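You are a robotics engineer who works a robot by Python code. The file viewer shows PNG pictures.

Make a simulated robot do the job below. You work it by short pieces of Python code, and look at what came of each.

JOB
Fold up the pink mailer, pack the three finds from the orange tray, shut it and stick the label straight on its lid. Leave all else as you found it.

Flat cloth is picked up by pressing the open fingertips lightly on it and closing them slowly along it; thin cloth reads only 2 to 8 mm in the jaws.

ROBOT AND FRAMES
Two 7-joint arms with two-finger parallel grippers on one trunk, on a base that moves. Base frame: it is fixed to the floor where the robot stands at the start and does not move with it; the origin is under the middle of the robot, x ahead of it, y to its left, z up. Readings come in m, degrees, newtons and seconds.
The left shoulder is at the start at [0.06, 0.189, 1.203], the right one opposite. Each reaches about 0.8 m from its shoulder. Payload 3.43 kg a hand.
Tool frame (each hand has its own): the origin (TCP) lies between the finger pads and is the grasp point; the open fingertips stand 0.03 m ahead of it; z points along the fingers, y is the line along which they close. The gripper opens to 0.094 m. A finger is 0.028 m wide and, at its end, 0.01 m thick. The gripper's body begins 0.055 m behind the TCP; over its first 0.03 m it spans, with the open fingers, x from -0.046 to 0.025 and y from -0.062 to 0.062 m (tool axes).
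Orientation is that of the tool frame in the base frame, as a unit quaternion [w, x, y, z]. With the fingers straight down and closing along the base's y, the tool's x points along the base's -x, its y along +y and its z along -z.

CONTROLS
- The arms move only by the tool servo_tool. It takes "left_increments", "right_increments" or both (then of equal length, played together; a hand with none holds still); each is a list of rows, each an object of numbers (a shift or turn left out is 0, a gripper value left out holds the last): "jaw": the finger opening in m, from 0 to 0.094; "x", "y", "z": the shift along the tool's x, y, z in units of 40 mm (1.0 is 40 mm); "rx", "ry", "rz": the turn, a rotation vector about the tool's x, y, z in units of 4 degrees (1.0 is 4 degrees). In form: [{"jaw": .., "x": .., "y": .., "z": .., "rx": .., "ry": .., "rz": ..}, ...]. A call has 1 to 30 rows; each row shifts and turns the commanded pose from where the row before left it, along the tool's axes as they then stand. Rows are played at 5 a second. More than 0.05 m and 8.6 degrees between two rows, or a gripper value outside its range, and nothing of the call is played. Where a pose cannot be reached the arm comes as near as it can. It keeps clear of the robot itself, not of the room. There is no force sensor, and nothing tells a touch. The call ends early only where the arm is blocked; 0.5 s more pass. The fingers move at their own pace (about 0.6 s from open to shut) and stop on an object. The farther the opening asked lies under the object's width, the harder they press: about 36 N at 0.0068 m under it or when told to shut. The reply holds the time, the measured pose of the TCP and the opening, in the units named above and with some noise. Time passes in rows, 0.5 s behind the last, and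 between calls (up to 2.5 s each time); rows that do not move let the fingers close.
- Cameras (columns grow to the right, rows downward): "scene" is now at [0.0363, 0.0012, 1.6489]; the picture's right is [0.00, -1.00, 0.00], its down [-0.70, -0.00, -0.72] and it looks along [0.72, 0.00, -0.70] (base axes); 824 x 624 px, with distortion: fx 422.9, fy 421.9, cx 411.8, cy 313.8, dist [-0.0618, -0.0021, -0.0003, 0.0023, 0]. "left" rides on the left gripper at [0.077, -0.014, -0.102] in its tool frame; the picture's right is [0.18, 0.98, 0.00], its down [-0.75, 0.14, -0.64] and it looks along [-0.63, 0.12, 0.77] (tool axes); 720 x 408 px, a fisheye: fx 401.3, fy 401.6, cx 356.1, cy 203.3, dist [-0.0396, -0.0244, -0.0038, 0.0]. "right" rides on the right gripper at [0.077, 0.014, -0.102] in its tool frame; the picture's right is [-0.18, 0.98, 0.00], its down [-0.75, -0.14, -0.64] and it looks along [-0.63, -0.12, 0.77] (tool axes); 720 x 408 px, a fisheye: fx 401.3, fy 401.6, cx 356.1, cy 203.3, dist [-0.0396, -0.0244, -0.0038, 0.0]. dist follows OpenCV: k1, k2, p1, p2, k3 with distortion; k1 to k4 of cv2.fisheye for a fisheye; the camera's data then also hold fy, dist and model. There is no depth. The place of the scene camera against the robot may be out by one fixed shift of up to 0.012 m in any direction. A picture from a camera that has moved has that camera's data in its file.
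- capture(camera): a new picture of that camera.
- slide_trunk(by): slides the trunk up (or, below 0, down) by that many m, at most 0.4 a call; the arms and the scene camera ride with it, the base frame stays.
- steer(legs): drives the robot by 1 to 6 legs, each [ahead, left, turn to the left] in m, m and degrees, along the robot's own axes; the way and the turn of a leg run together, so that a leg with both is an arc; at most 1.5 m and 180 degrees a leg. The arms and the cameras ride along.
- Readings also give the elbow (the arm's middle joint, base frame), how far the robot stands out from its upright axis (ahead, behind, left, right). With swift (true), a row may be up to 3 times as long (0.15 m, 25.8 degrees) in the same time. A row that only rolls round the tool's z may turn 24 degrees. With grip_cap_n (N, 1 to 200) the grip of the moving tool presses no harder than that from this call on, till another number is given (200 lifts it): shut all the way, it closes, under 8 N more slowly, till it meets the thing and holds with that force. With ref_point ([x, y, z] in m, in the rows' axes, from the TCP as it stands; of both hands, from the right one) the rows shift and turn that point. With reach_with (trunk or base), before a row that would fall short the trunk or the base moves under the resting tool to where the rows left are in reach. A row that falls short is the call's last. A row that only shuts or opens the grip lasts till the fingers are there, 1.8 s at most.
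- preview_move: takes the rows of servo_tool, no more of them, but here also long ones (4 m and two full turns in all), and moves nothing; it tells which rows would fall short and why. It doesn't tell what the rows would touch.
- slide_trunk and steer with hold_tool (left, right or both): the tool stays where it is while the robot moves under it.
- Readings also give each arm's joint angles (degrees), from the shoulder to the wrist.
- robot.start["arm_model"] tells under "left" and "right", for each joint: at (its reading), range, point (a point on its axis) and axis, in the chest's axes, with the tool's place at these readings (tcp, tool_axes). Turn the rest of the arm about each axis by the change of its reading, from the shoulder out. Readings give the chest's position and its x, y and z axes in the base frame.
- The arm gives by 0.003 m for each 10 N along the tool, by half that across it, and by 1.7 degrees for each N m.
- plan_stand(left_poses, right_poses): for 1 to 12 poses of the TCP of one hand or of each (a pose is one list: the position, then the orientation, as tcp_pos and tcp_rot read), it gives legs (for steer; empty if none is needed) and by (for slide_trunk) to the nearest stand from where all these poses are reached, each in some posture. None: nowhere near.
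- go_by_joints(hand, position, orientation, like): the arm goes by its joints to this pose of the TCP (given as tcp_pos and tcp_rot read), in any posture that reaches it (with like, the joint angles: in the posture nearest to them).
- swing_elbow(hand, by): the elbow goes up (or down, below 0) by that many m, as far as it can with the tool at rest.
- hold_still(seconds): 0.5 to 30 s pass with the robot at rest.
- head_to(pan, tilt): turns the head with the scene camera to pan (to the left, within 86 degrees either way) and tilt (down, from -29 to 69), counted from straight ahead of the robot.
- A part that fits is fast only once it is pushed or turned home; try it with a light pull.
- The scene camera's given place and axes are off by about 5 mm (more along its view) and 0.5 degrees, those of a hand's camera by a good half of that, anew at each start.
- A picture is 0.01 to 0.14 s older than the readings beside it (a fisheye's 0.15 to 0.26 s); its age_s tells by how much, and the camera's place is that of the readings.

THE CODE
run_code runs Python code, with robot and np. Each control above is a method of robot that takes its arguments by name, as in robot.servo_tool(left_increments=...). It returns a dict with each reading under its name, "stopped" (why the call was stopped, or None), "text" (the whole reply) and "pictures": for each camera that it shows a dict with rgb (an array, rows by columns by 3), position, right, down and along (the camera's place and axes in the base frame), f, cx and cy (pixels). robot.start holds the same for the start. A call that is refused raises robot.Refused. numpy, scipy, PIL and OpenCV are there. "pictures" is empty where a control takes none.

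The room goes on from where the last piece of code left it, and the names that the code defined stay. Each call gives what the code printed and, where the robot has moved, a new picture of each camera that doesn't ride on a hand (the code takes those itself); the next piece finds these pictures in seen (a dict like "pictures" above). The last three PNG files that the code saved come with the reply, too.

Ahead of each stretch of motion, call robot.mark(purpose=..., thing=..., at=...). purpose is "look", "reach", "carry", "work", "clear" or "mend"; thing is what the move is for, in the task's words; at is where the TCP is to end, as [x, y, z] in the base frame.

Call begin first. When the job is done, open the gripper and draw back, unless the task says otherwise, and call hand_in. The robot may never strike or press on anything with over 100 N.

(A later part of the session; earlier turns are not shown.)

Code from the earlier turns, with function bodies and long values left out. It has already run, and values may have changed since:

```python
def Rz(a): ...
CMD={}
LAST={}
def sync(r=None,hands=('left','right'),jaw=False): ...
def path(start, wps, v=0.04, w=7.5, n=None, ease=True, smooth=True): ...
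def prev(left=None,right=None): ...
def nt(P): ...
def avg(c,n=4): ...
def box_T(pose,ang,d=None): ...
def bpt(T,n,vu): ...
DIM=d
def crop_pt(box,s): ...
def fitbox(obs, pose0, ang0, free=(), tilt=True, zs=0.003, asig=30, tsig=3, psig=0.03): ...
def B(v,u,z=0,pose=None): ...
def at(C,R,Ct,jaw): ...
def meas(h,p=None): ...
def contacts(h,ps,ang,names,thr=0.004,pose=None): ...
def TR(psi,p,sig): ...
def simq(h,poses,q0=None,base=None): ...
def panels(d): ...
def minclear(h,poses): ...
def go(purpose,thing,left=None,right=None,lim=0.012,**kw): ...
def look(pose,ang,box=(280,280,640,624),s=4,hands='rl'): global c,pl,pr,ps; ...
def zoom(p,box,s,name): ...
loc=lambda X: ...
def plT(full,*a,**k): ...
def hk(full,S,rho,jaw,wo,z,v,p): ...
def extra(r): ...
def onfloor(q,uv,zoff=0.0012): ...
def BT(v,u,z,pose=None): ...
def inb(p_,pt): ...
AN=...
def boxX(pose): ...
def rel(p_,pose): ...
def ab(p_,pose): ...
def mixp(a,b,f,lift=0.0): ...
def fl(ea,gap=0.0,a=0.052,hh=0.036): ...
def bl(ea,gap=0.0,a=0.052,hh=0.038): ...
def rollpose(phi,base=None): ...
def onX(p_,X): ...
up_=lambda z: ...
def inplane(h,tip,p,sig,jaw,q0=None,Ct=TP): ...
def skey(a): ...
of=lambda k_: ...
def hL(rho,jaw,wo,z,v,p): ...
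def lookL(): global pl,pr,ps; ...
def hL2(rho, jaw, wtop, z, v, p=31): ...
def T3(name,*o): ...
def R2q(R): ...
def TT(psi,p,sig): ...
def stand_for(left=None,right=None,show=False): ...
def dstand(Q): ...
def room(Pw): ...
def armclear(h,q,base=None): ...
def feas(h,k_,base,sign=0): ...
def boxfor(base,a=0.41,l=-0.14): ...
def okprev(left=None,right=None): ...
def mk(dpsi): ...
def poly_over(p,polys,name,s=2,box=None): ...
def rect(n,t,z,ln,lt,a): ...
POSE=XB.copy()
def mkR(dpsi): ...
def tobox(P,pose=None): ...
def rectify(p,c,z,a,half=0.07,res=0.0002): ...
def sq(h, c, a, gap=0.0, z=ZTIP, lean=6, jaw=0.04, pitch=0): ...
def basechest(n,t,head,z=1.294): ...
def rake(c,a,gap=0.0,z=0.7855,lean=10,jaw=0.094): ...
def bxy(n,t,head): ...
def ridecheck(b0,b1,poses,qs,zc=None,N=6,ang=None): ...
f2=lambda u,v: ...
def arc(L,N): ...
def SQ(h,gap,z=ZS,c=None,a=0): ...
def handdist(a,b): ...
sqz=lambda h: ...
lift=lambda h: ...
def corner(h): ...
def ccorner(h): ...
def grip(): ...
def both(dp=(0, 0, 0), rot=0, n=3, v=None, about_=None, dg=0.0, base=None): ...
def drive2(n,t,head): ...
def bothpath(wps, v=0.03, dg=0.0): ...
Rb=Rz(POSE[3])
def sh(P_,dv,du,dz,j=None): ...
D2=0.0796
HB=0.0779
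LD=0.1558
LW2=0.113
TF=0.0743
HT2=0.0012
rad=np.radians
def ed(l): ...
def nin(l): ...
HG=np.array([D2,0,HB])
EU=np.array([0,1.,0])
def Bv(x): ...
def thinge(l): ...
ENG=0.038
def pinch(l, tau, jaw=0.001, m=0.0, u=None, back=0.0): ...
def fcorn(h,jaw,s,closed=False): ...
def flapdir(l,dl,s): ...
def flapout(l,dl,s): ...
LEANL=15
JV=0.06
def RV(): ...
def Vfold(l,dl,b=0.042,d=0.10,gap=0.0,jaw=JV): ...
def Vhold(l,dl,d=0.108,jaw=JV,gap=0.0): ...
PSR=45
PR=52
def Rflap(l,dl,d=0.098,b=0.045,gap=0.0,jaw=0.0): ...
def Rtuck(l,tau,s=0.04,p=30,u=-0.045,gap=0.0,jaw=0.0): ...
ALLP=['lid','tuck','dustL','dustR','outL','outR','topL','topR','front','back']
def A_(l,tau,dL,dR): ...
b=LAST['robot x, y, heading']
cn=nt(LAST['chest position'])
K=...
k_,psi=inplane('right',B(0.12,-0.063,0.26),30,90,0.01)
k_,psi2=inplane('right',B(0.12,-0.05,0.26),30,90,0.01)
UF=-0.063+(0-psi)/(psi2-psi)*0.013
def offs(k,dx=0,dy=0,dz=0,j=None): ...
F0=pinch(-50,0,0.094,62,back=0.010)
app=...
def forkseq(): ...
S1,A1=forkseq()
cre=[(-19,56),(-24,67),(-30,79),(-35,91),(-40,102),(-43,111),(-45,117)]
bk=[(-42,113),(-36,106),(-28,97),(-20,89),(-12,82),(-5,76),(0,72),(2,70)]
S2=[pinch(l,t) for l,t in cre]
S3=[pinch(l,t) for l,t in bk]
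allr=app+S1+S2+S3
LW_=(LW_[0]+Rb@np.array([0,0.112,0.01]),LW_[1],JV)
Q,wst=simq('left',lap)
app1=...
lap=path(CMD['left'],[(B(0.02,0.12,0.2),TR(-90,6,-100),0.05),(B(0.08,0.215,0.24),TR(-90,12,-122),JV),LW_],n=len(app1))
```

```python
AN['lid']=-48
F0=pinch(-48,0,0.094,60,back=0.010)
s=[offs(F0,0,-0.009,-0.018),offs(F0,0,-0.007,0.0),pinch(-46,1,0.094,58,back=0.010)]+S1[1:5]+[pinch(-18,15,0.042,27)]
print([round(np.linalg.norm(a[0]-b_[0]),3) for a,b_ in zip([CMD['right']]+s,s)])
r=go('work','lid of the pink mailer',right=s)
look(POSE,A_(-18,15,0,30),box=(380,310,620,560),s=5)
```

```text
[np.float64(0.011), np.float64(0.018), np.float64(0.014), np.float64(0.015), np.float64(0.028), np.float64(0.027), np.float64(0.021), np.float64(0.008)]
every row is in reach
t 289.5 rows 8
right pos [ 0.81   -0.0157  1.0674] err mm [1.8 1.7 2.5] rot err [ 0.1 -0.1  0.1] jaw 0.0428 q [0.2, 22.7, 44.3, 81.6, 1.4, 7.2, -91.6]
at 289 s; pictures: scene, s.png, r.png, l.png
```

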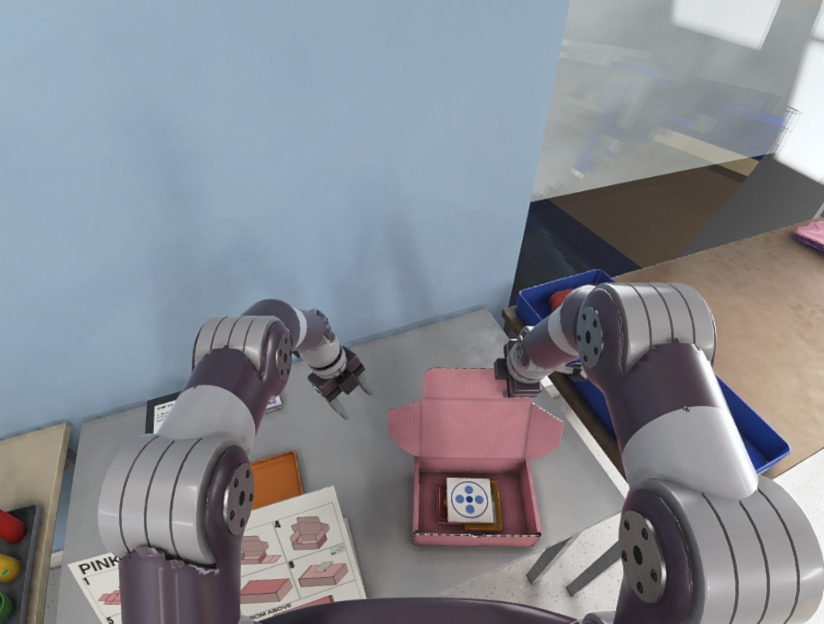

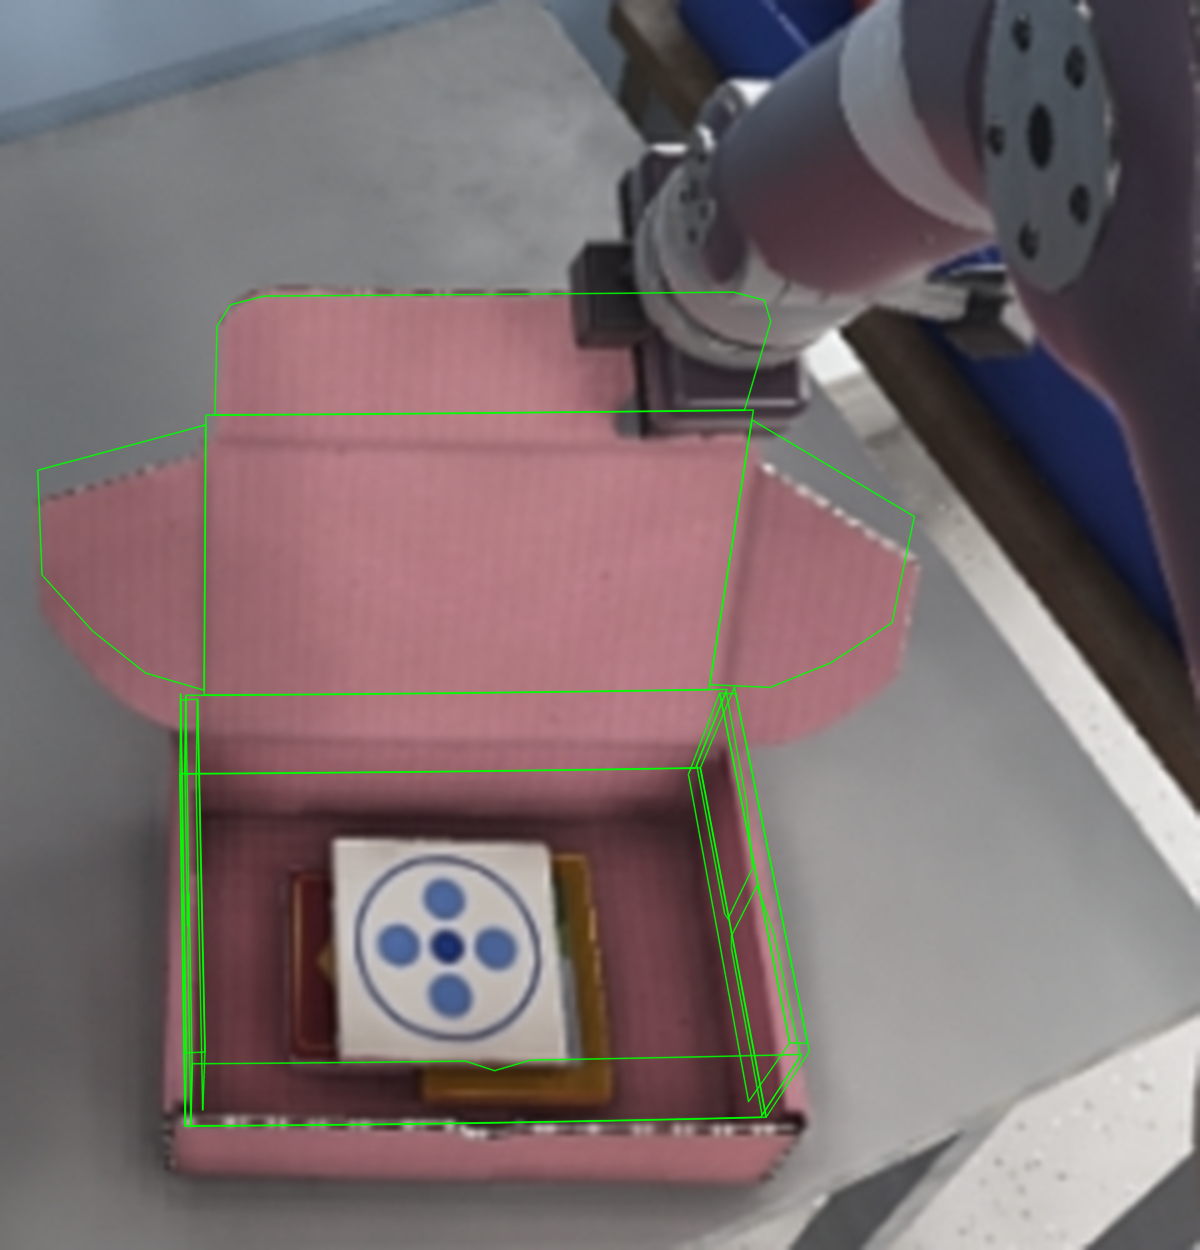

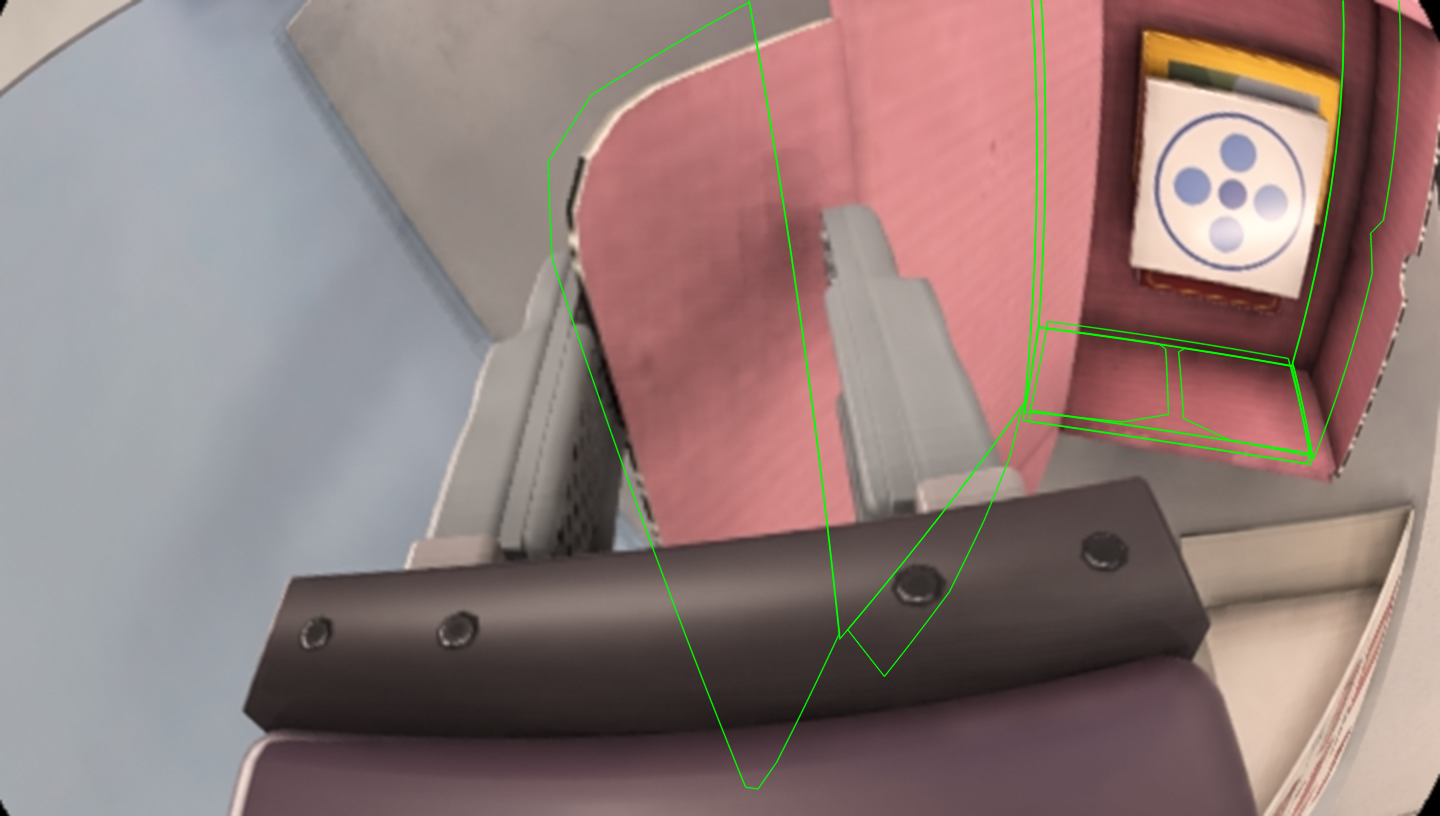

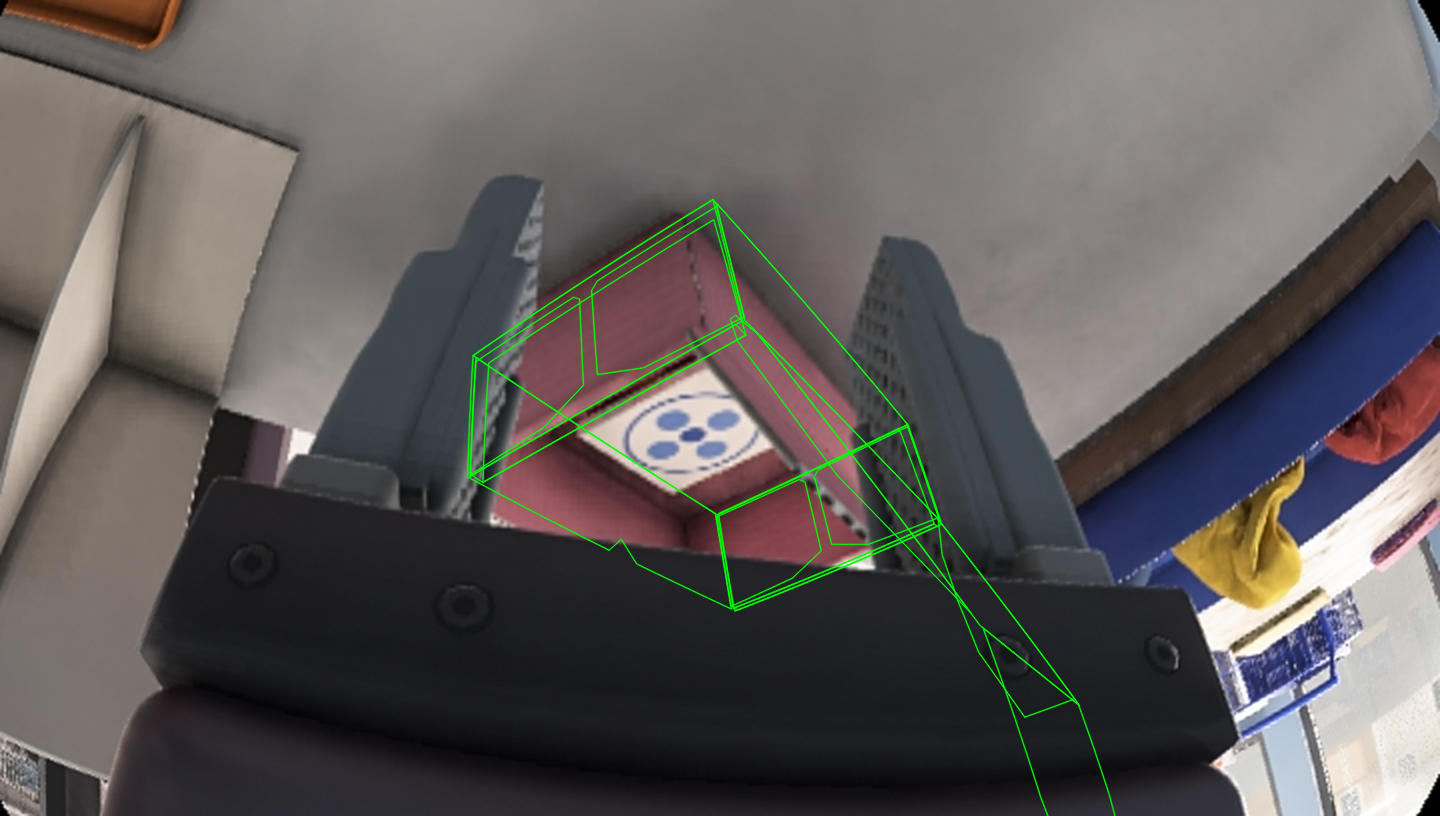

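```python
for n in ('base','floor','front','back','lid','tuck','dustL','dustR','outL','outR','topL'):
    P_=panels(DIM)
    if n in P_: print(n,P_[n][0],np.round(P_[n][3],4).tolist())
print(list(P_.keys()))
ps=avg('scene',8); pl=avg('left'); pr=avg('right')
zoom(ps,(380,350,580,560),7,'s.png'); zoom(pl,(220,80,480,300),5,'l.png'); zoom(pr,(240,0,720,280),3,'r.png')
```

```text
floor None [[-0.0796, 0.1234], [0.0796, 0.1234], [0.0796, -0.1234], [-0.0796, -0.1234]]
front floor [[-0.0796, 0.1211], [-0.1581, 0.1211], [-0.1581, 0.013], [-0.1461, 0.0], [-0.1581, -0.013], [-0.1581, -0.1211], [-0.0796, -0.1211]]
back floor [[0.0796, 0.1211], [0.1574, 0.1211], [0.1574, -0.1211], [0.0796, -0.1211]]
lid back [[0.1574, 0.113], [0.3132, 0.113], [0.3132, -0.113], [0.1574, -0.113]]
tuck lid [[0.3132, 0.1092], [0.3695, 0.1092], [0.3825, 0.1042], [0.3875, 0.0912], [0.3875, -0.0912], [0.3825, -0.1042], [0.3695, -0.1092], [0.3132, -0.1092]]
dustL lid [[0.1604, 0.113], [0.171, 0.139], [0.196, 0.162], [0.228, 0.183], [0.285, 0.183], [0.3082, 0.113]]
dustR lid [[0.1604, -0.113], [0.171, -0.139], [0.196, -0.162], [0.228, -0.183], [0.285, -0.183], [0.3082, -0.113]]
outL floor [[-0.0796, 0.1234], [-0.0796, 0.2031], [0.0796, 0.2031], [0.0796, 0.1234]]
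outR floor [[-0.0796, -0.1234], [-0.0796, -0.2031], [0.0796, -0.2031], [0.0796, -0.1234]]
topL outL [[-0.0763, 0.2031], [-0.0763, 0.2106], [0.0763, 0.2106], [0.0763, 0.2031]]
['floor', 'front', 'back', 'lid', 'tuck', 'feL', 'beL', 'dustL', 'outL', 'topL', 'inL', 'feR', 'beR', 'dustR', 'outR', 'topR', 'inR']
at 289 s; pictures: s.png, l.png, r.png
```

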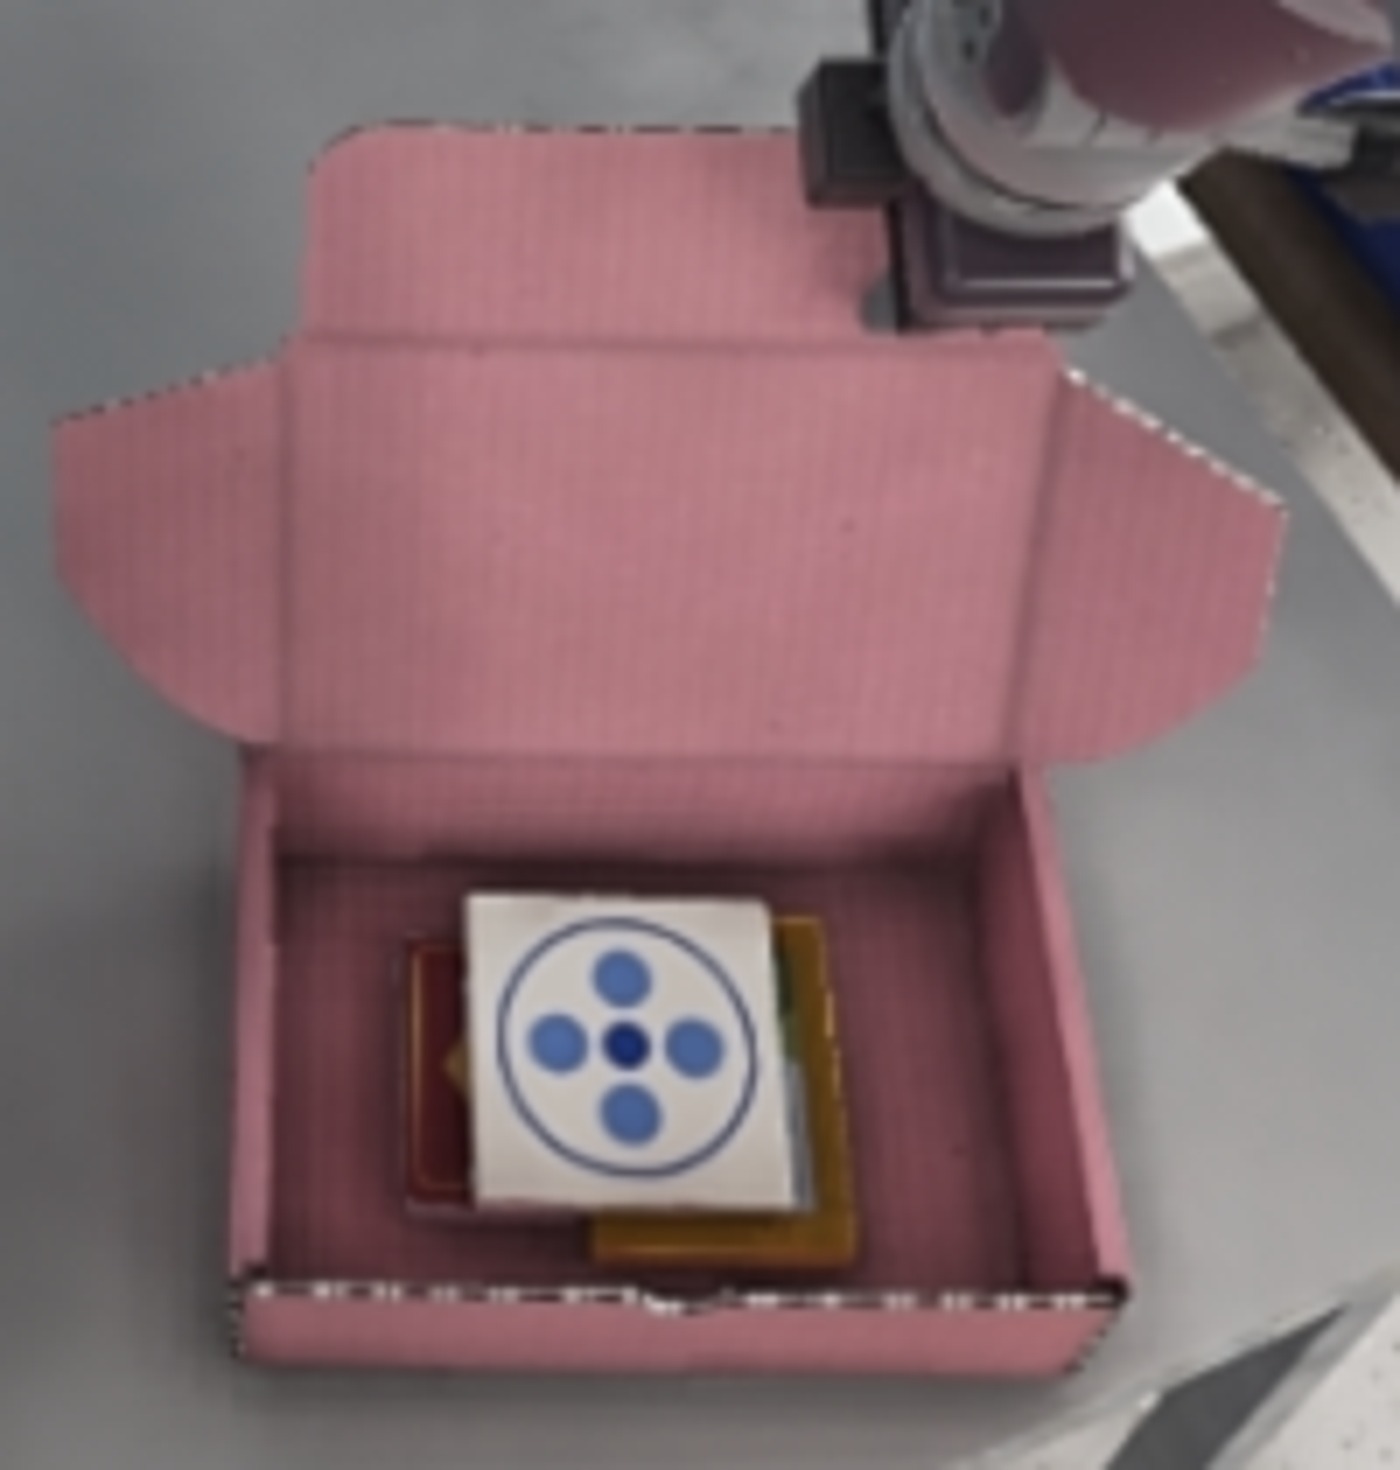

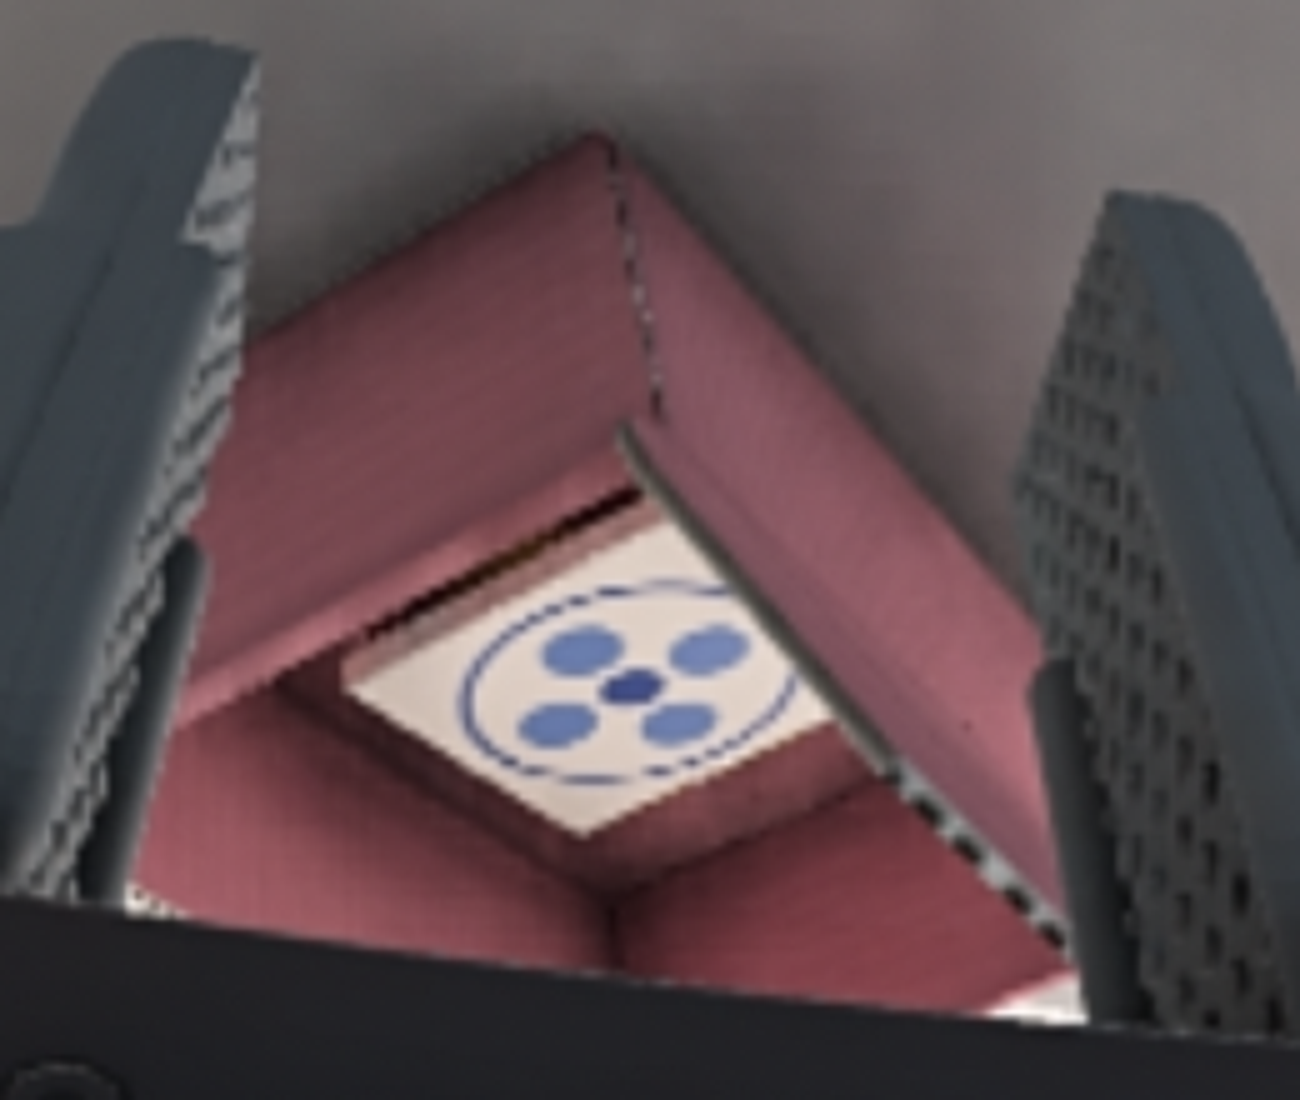

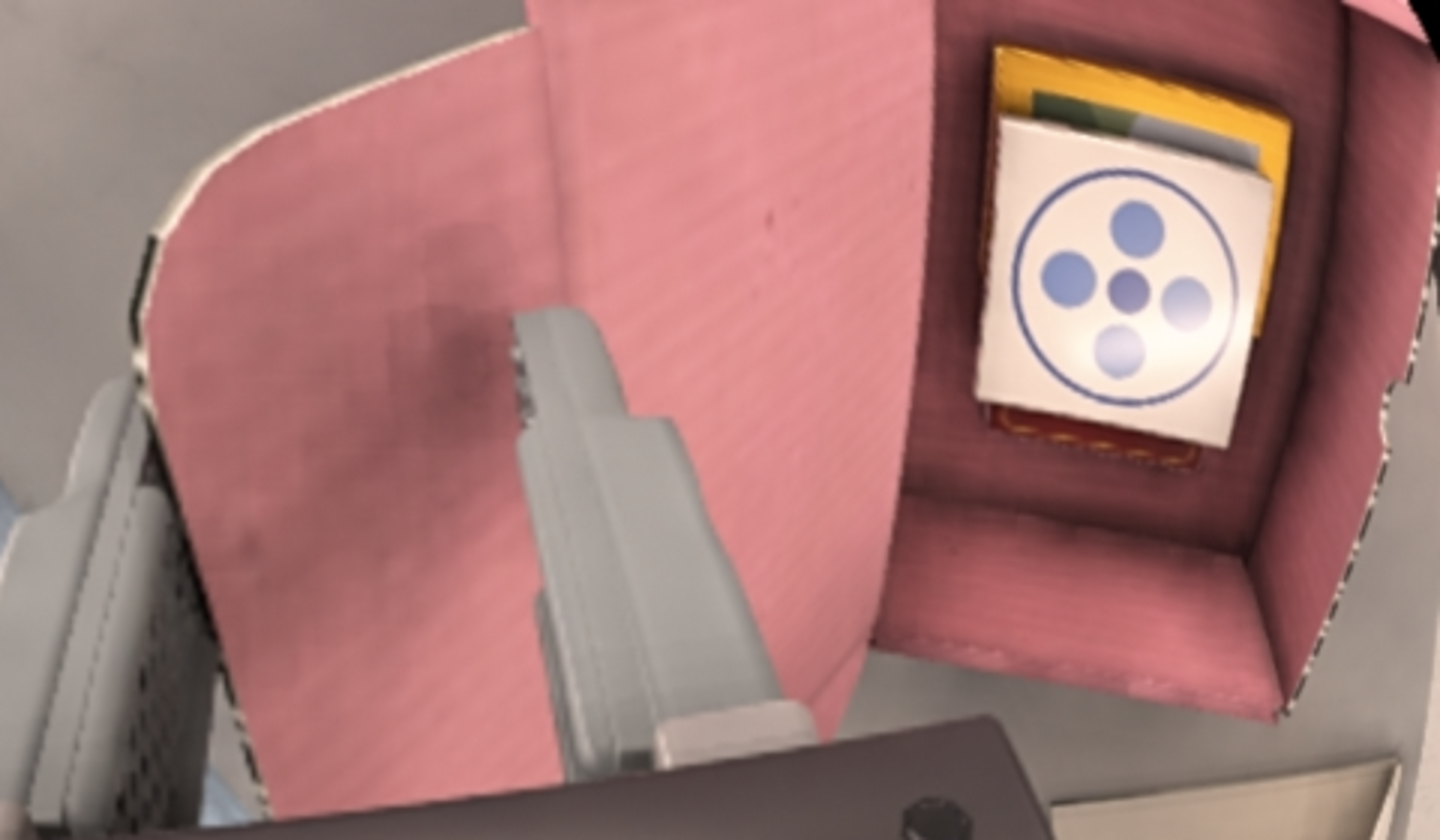

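```python
cs=crop_pt((380,350,580,560),7); cl_=crop_pt((220,80,480,300),5); cr_=crop_pt((240,0,720,280),3)
obs=[(ps,'front',1,cs(243,1291)),(ps,'front',5,cs(1117,1303)),(ps,'floor',0,cs(238,1358)),(ps,'floor',3,cs(1080,1372)),
     (ps,'lid',0,cs(280,750)),(ps,'lid',3,cs(1008,762)),(ps,'lid',1,cs(287,338)),(ps,'lid',2,cs(1058,349)),(ps,'dustL',4,cs(55,422)),(ps,'dustR',4,cs(1285,505)),(ps,'tuck',('l',3,4),cs(600,129)),
     (pl,'floor',1,cl_(603,135)),(pl,'back',1,cl_(660,415)),(pl,'dustL',4,cl_(890,770)),
     (pr,'front',1,cr_(1288,714)),(pr,'front',3,cr_(1387,418)),(pr,'floor',0,cr_(1248,556)),(pr,'tuck',7,cr_(533,28)),(pr,'tuck',('l',3,4),cr_(200,570)),(pr,'back',('l',1,2),cr_(918,300))]
pose,ang=fitbox(obs,POSE,A_(-18,5,0,30),free=('lid','tuck','dustL','dustR'),psig=0.05)
print(tobox(pose[:3]),pose)
```

```text
[[-0.9, -2.0], [-0.6, -0.9], [-0.2, 0.2], [-1.3, 1.1], [0.1, -0.2], [-0.4, -0.1], [-1.5, -0.7], [-0.4, -0.9], [-1.9, -1.2], [-0.3, -0.2], [-1.1, 0.0], [0.3, 1.7], [0.3, 5.2], [-1.0, -0.8], [-2.3, -0.8], [0.2, -7.8], [0.3, 3.6], [0.3, -0.8], [0.1, 0.0], [-0.2, 0.0]]
nt [ 0.6205 -0.2394  0.7821] skew -23.3 tilt [-0.1 -1.7] {'lid': (-22.1, 0.5), 'tuck': (8.2, 0.6), 'dustL': (1.9, 1.0), 'dustR': (32.5, 2.0)}
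[-0.0235  0.0034  0.0021] [ 0.664   0.0378  0.7821  1.0796 -0.1342 -1.6819]
at 289 s; pictures: none, as the robot has not moved
```

```python
pose_f,ang_f=fitbox(obs,POSE,A_(-18,5,0,30),free=('lid','tuck','dustL','dustR'),psig=0.05,tilt=False,zs=0.0005)
P_,T_=box_T(pose_f,ang_f); m=meas('right')
for uu in (-0.075,-0.047):
    E=bpt(T_,'tuck',[(0.3875,uu)])[0]; Hh=bpt(T_,'tuck',[(0.3132,uu)])[0]; print('edge in tool',np.round(m[1].T@(E-m[0]),4),'in cmd tool',np.round(CMD['right'][1].T@(E-CMD['right'][0]),4),'hinge',np.round(tobox(Hh),4),'lid hinge',np.round(tobox(bpt(T_,'lid',[(0.1574,uu)])[0]),4))
POSE0=POSE.copy()
```

```text
[[-0.5, -1.5], [-1.1, -1.6], [-0.9, 0.9], [-2.9, 0.4], [-1.0, 0.2], [-2.2, -0.2], [-1.1, 0.2], [-0.6, 0.0], [-1.8, -1.8], [-0.5, -0.2], [-0.9, 0.0], [-3.6, -0.0], [-2.5, 5.0], [0.6, 1.1], [-0.9, -0.4], [-1.1, -10.0], [1.1, 5.4], [0.2, -6.0], [0.1, 0.0], [1.1, 0.0]]
nt [ 0.6224 -0.2369  0.7793] skew -22.2 tilt [ 0. -0.] {'lid': (-21.4, 0.3), 'tuck': (4.7, 0.6), 'dustL': (-1.9, 0.9), 'dustR': (29.9, 2.0)}
edge in tool [ 0.0125 -0.0172  0.0001] in cmd tool [ 0.0118 -0.0184 -0.001 ] hinge [ 0.1118 -0.0722  0.2222] lid hinge [ 0.0549 -0.0707  0.0771]
edge in tool [-0.0155 -0.018   0.0004] in cmd tool [-0.0162 -0.0191 -0.0007] hinge [ 0.1125 -0.0442  0.2222] lid hinge [ 0.0557 -0.0427  0.0771]
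at 289 s; pictures: none, as the robot has not moved
```

```python
POSE=POSE0.copy(); POSE[:3]+=Rb@np.array([-0.0235,0.0,0]); POSE1=POSE.copy()
ENG=0.030
k0=pinch(-21.6,5,0.042,40.6); print(np.round(k0[1].T@(CMD['right'][0]-k0[0]),4))
s=[pinch(l,t,j,m_) for l,t,m_,j in ((-22,8,39,0.030),(-22,19,30,0.021),(-23,31,20,0.0135),(-24,42,11,0.007),(-25,54,0,0.0),(-25,54,0,0.0))]
print([round(np.linalg.norm(a[0]-b_[0]),4) for a,b_ in zip([CMD['right']]+s,s)])
def shifted(dv):
    p_=POSE1.copy(); p_[:3]+=Rb@np.array([dv,0,0]); return p_
def pinchd(l,t,dv,jaw=0.0):
    k=pinch(l,t,jaw); return (k[0]+Rb@np.array([dv,0,0]),k[1],k[2])
cre=[(-27,60,0.001),(-30,69,0.004),(-34,80,0.010),(-38,91,0.018),(-41,101,0.026),(-44,110,0.034),(-45,115,0.040),(-46,118,0.043)]
S2=[pinchd(*x) for x in cre]
Q,wst=simq('right',s+S2); print(wst); print(np.round(Q))
print(okprev(right=s),okprev(right=s+S2))
```

```text
[0.     0.0002 0.001 ]
[np.float64(0.0049), np.float64(0.0105), np.float64(0.0083), np.float64(0.0077), np.float64(0.0103), np.float64(0.0)]
0.05626091130632269
[[  0.  23.  44.  82.   1.   6. -91.]
 [  0.  20.  46.  85.   0.   2. -90.]
 [  0.  18.  48.  87.   0.  -1. -90.]
 [  0.  17.  49.  88.   0.  -3. -90.]
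 [  0.  16.  50.  90.  -0.  -5. -90.]
 [  0.  16.  50.  90.  -0.  -5. -90.]
 [  0.  16.  53.  90.  -0. -12. -90.]
 [  0.  17.  56.  90.  -0. -22. -90.]
 [  0.  19.  60.  87.  -0. -33. -90.]
 [  0.  24.  63.  83.  -0. -43. -90.]
 [  0.  30.  66.  77.  -0. -53. -90.]
 [  0.  37.  67.  71.  -0. -61. -90.]
 [  0.  41.  67.  67.  -0. -65. -90.]
 [  0.  44.  67.  65.  -0. -67. -90.]]
True True
at 289 s; pictures: scene
```

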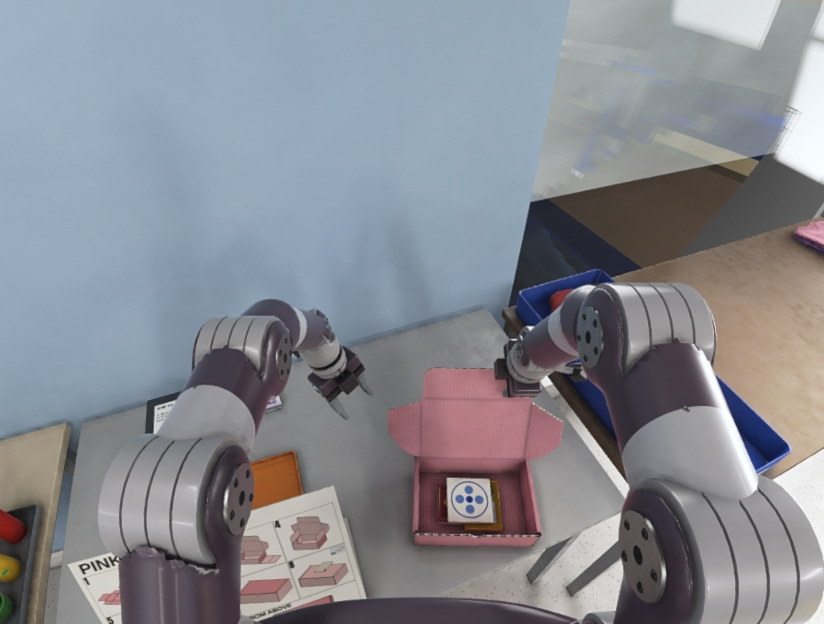

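```python
r=go('work','tuck flap of the pink mailer',right=s+S2[:2])
look(shifted(0.004),A_(-30,69,0,30),box=(380,310,620,560),s=5)
```

```text
every row is in reach
t 291.6 rows 8
right pos [ 0.7874 -0.0154  1.0542] err mm [4.7 3.7 3.6] rot err [-0.1 -1.   0.2] jaw 0.0025 q [-0.1, 13.1, 61.6, 85.7, 0.4, -20.5, -90.4]
at 292 s; pictures: scene, s.png, r.png, l.png
```

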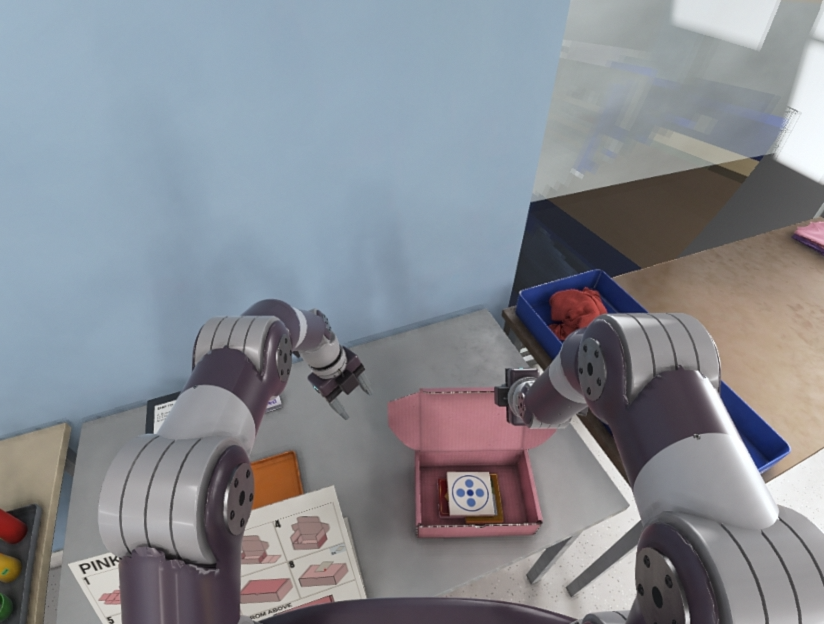

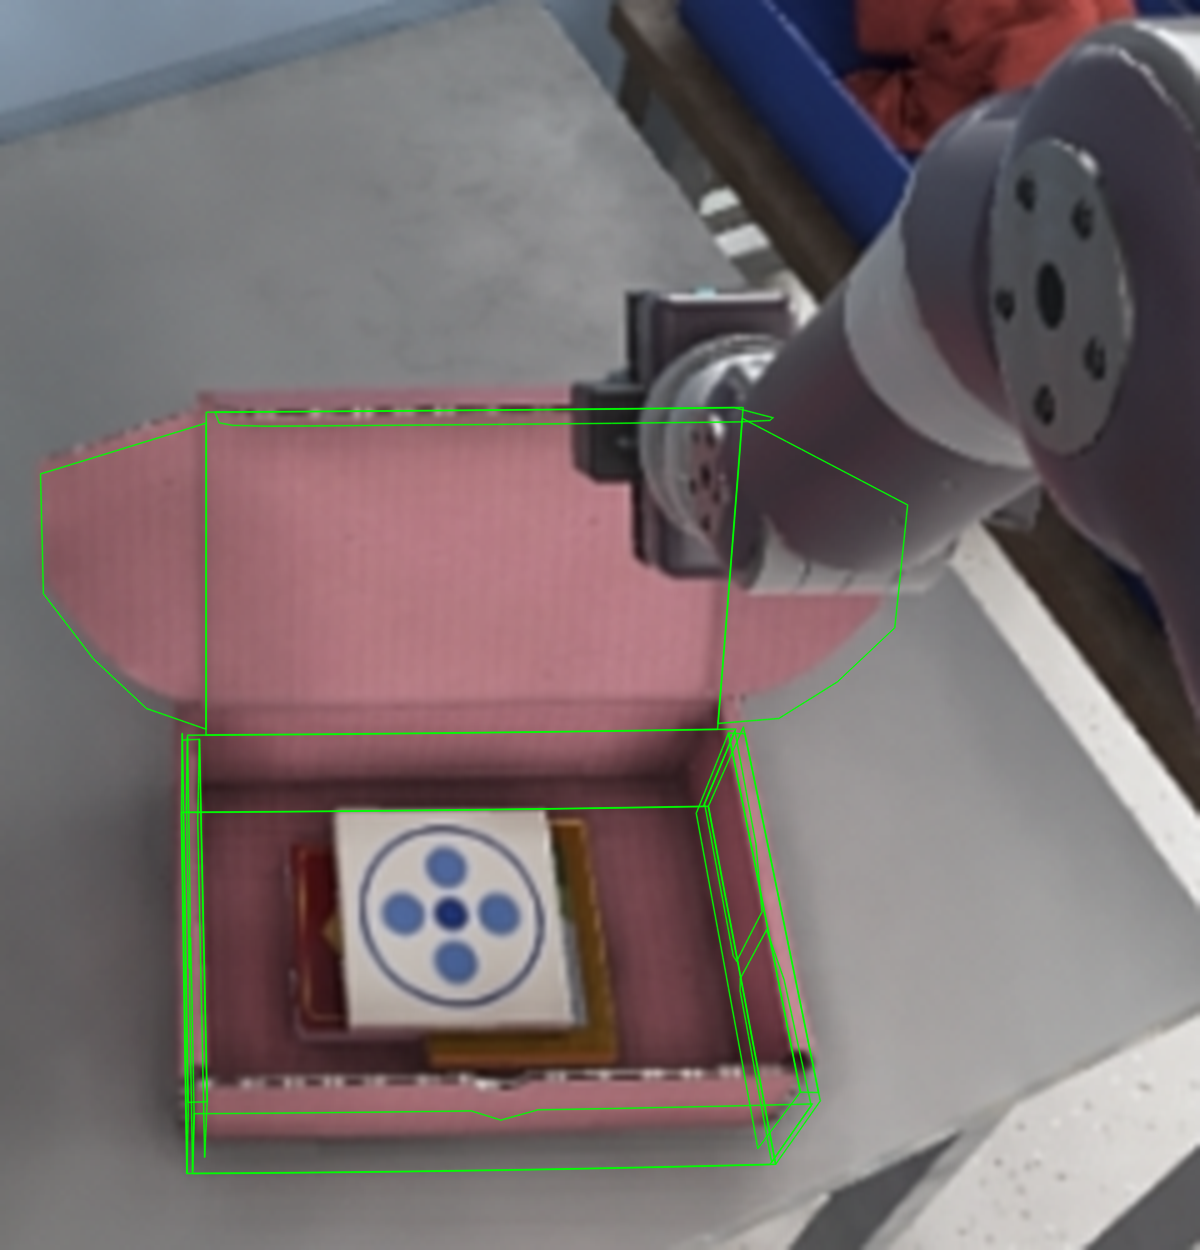

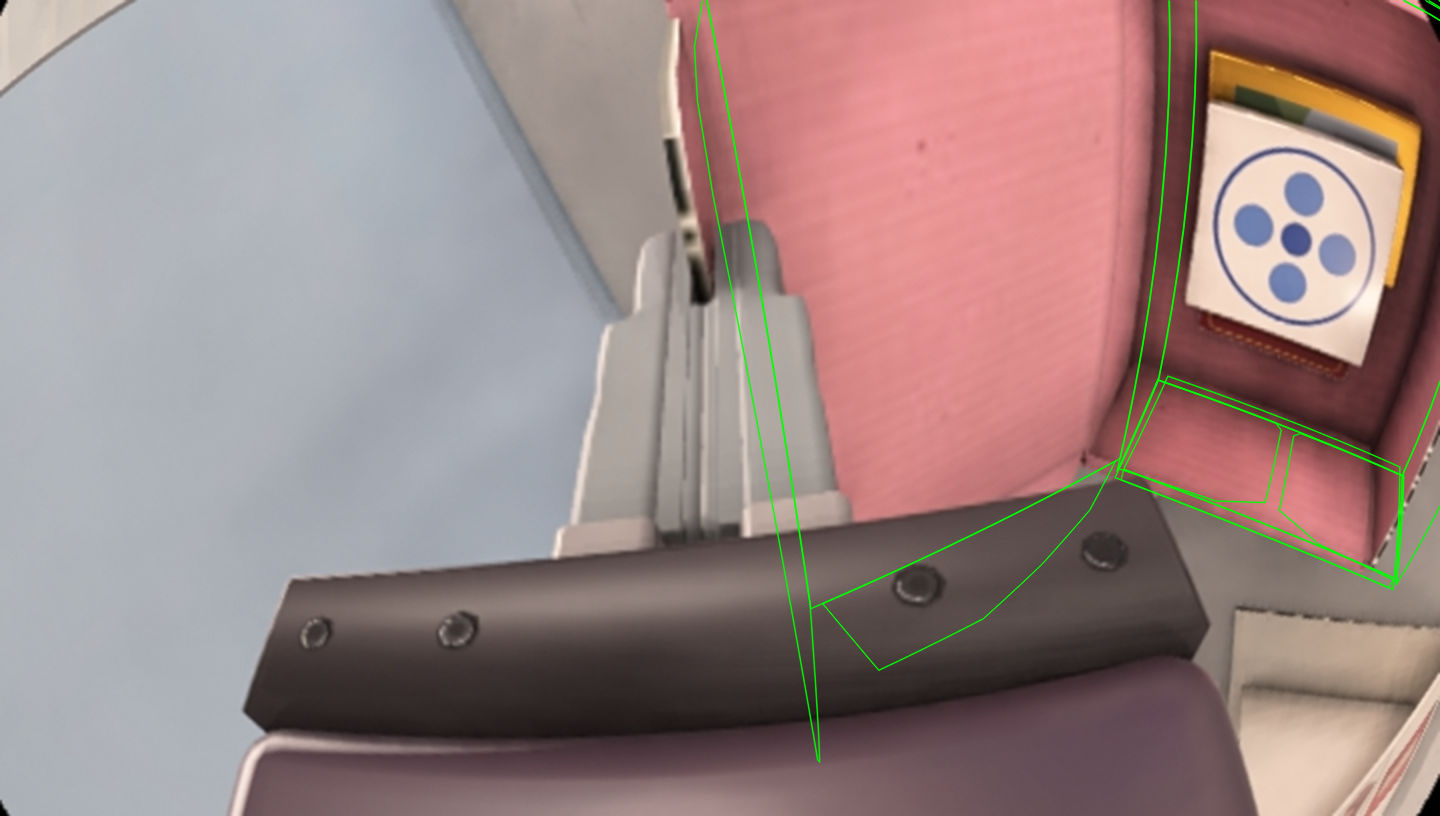

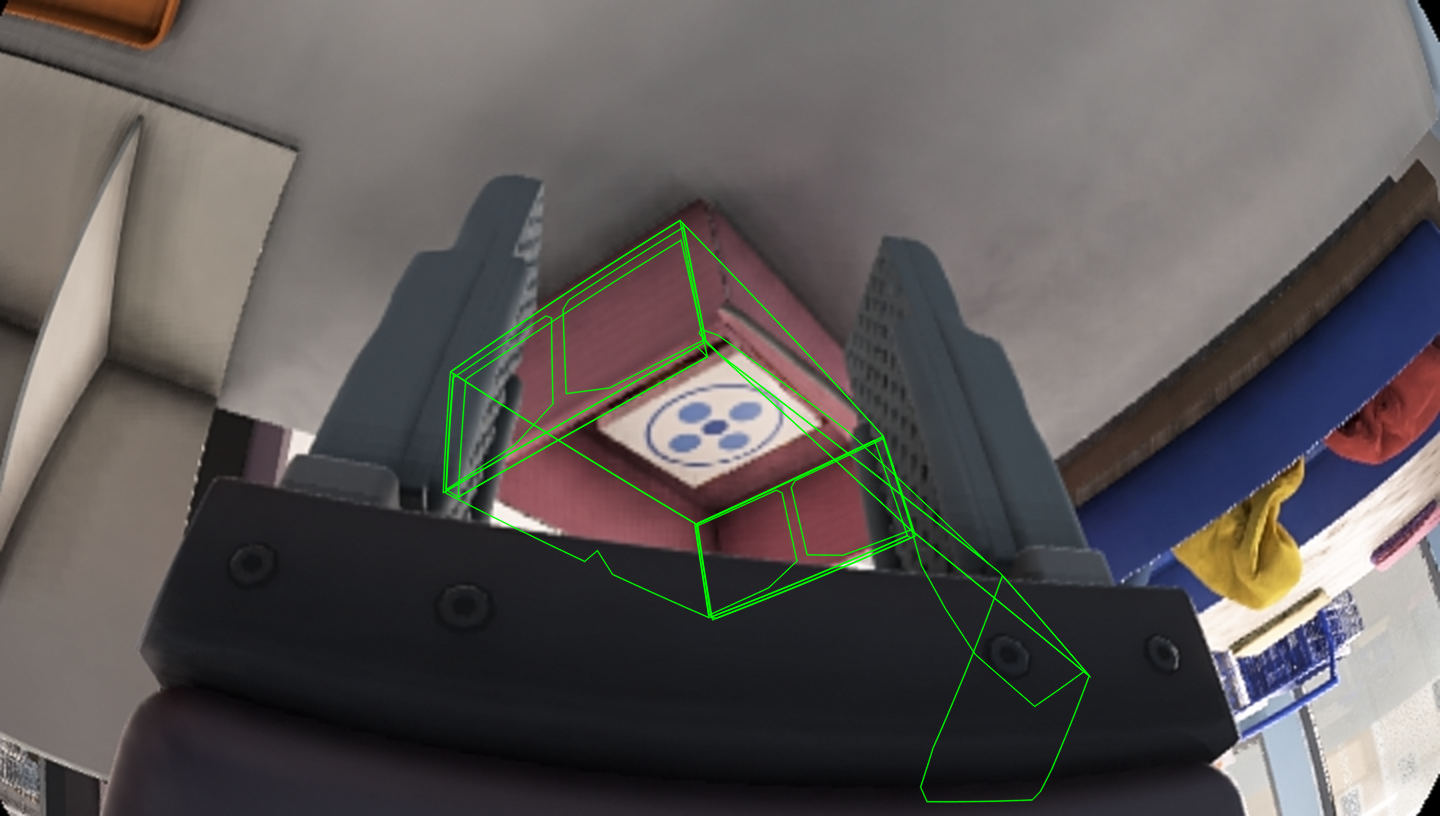

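```python
cre=[(-33,77,0.008),(-37,88,0.015),(-41,99,0.022),(-44,109,0.029),(-45,115,0.034),(-46,118,0.036),(-46,118.3,0.036)]
S2=[pinchd(*x) for x in cre]
r=go('work','tuck flap of the pink mailer',right=S2)
look(shifted(0.043),A_(-46,118,0,30),box=(380,310,620,560),s=5)
```

```text
every row is in reach
t 293.2 rows 7
right pos [ 0.8256 -0.0154  0.989 ] err mm [0.9 0.9 0.3] rot err [-0.1  0.3  0.3] jaw 0.0025 q [0.2, 40.5, 72.6, 61.0, -0.4, -66.2, -90.1]
at 293 s; pictures: scene, s.png, r.png, l.png
```

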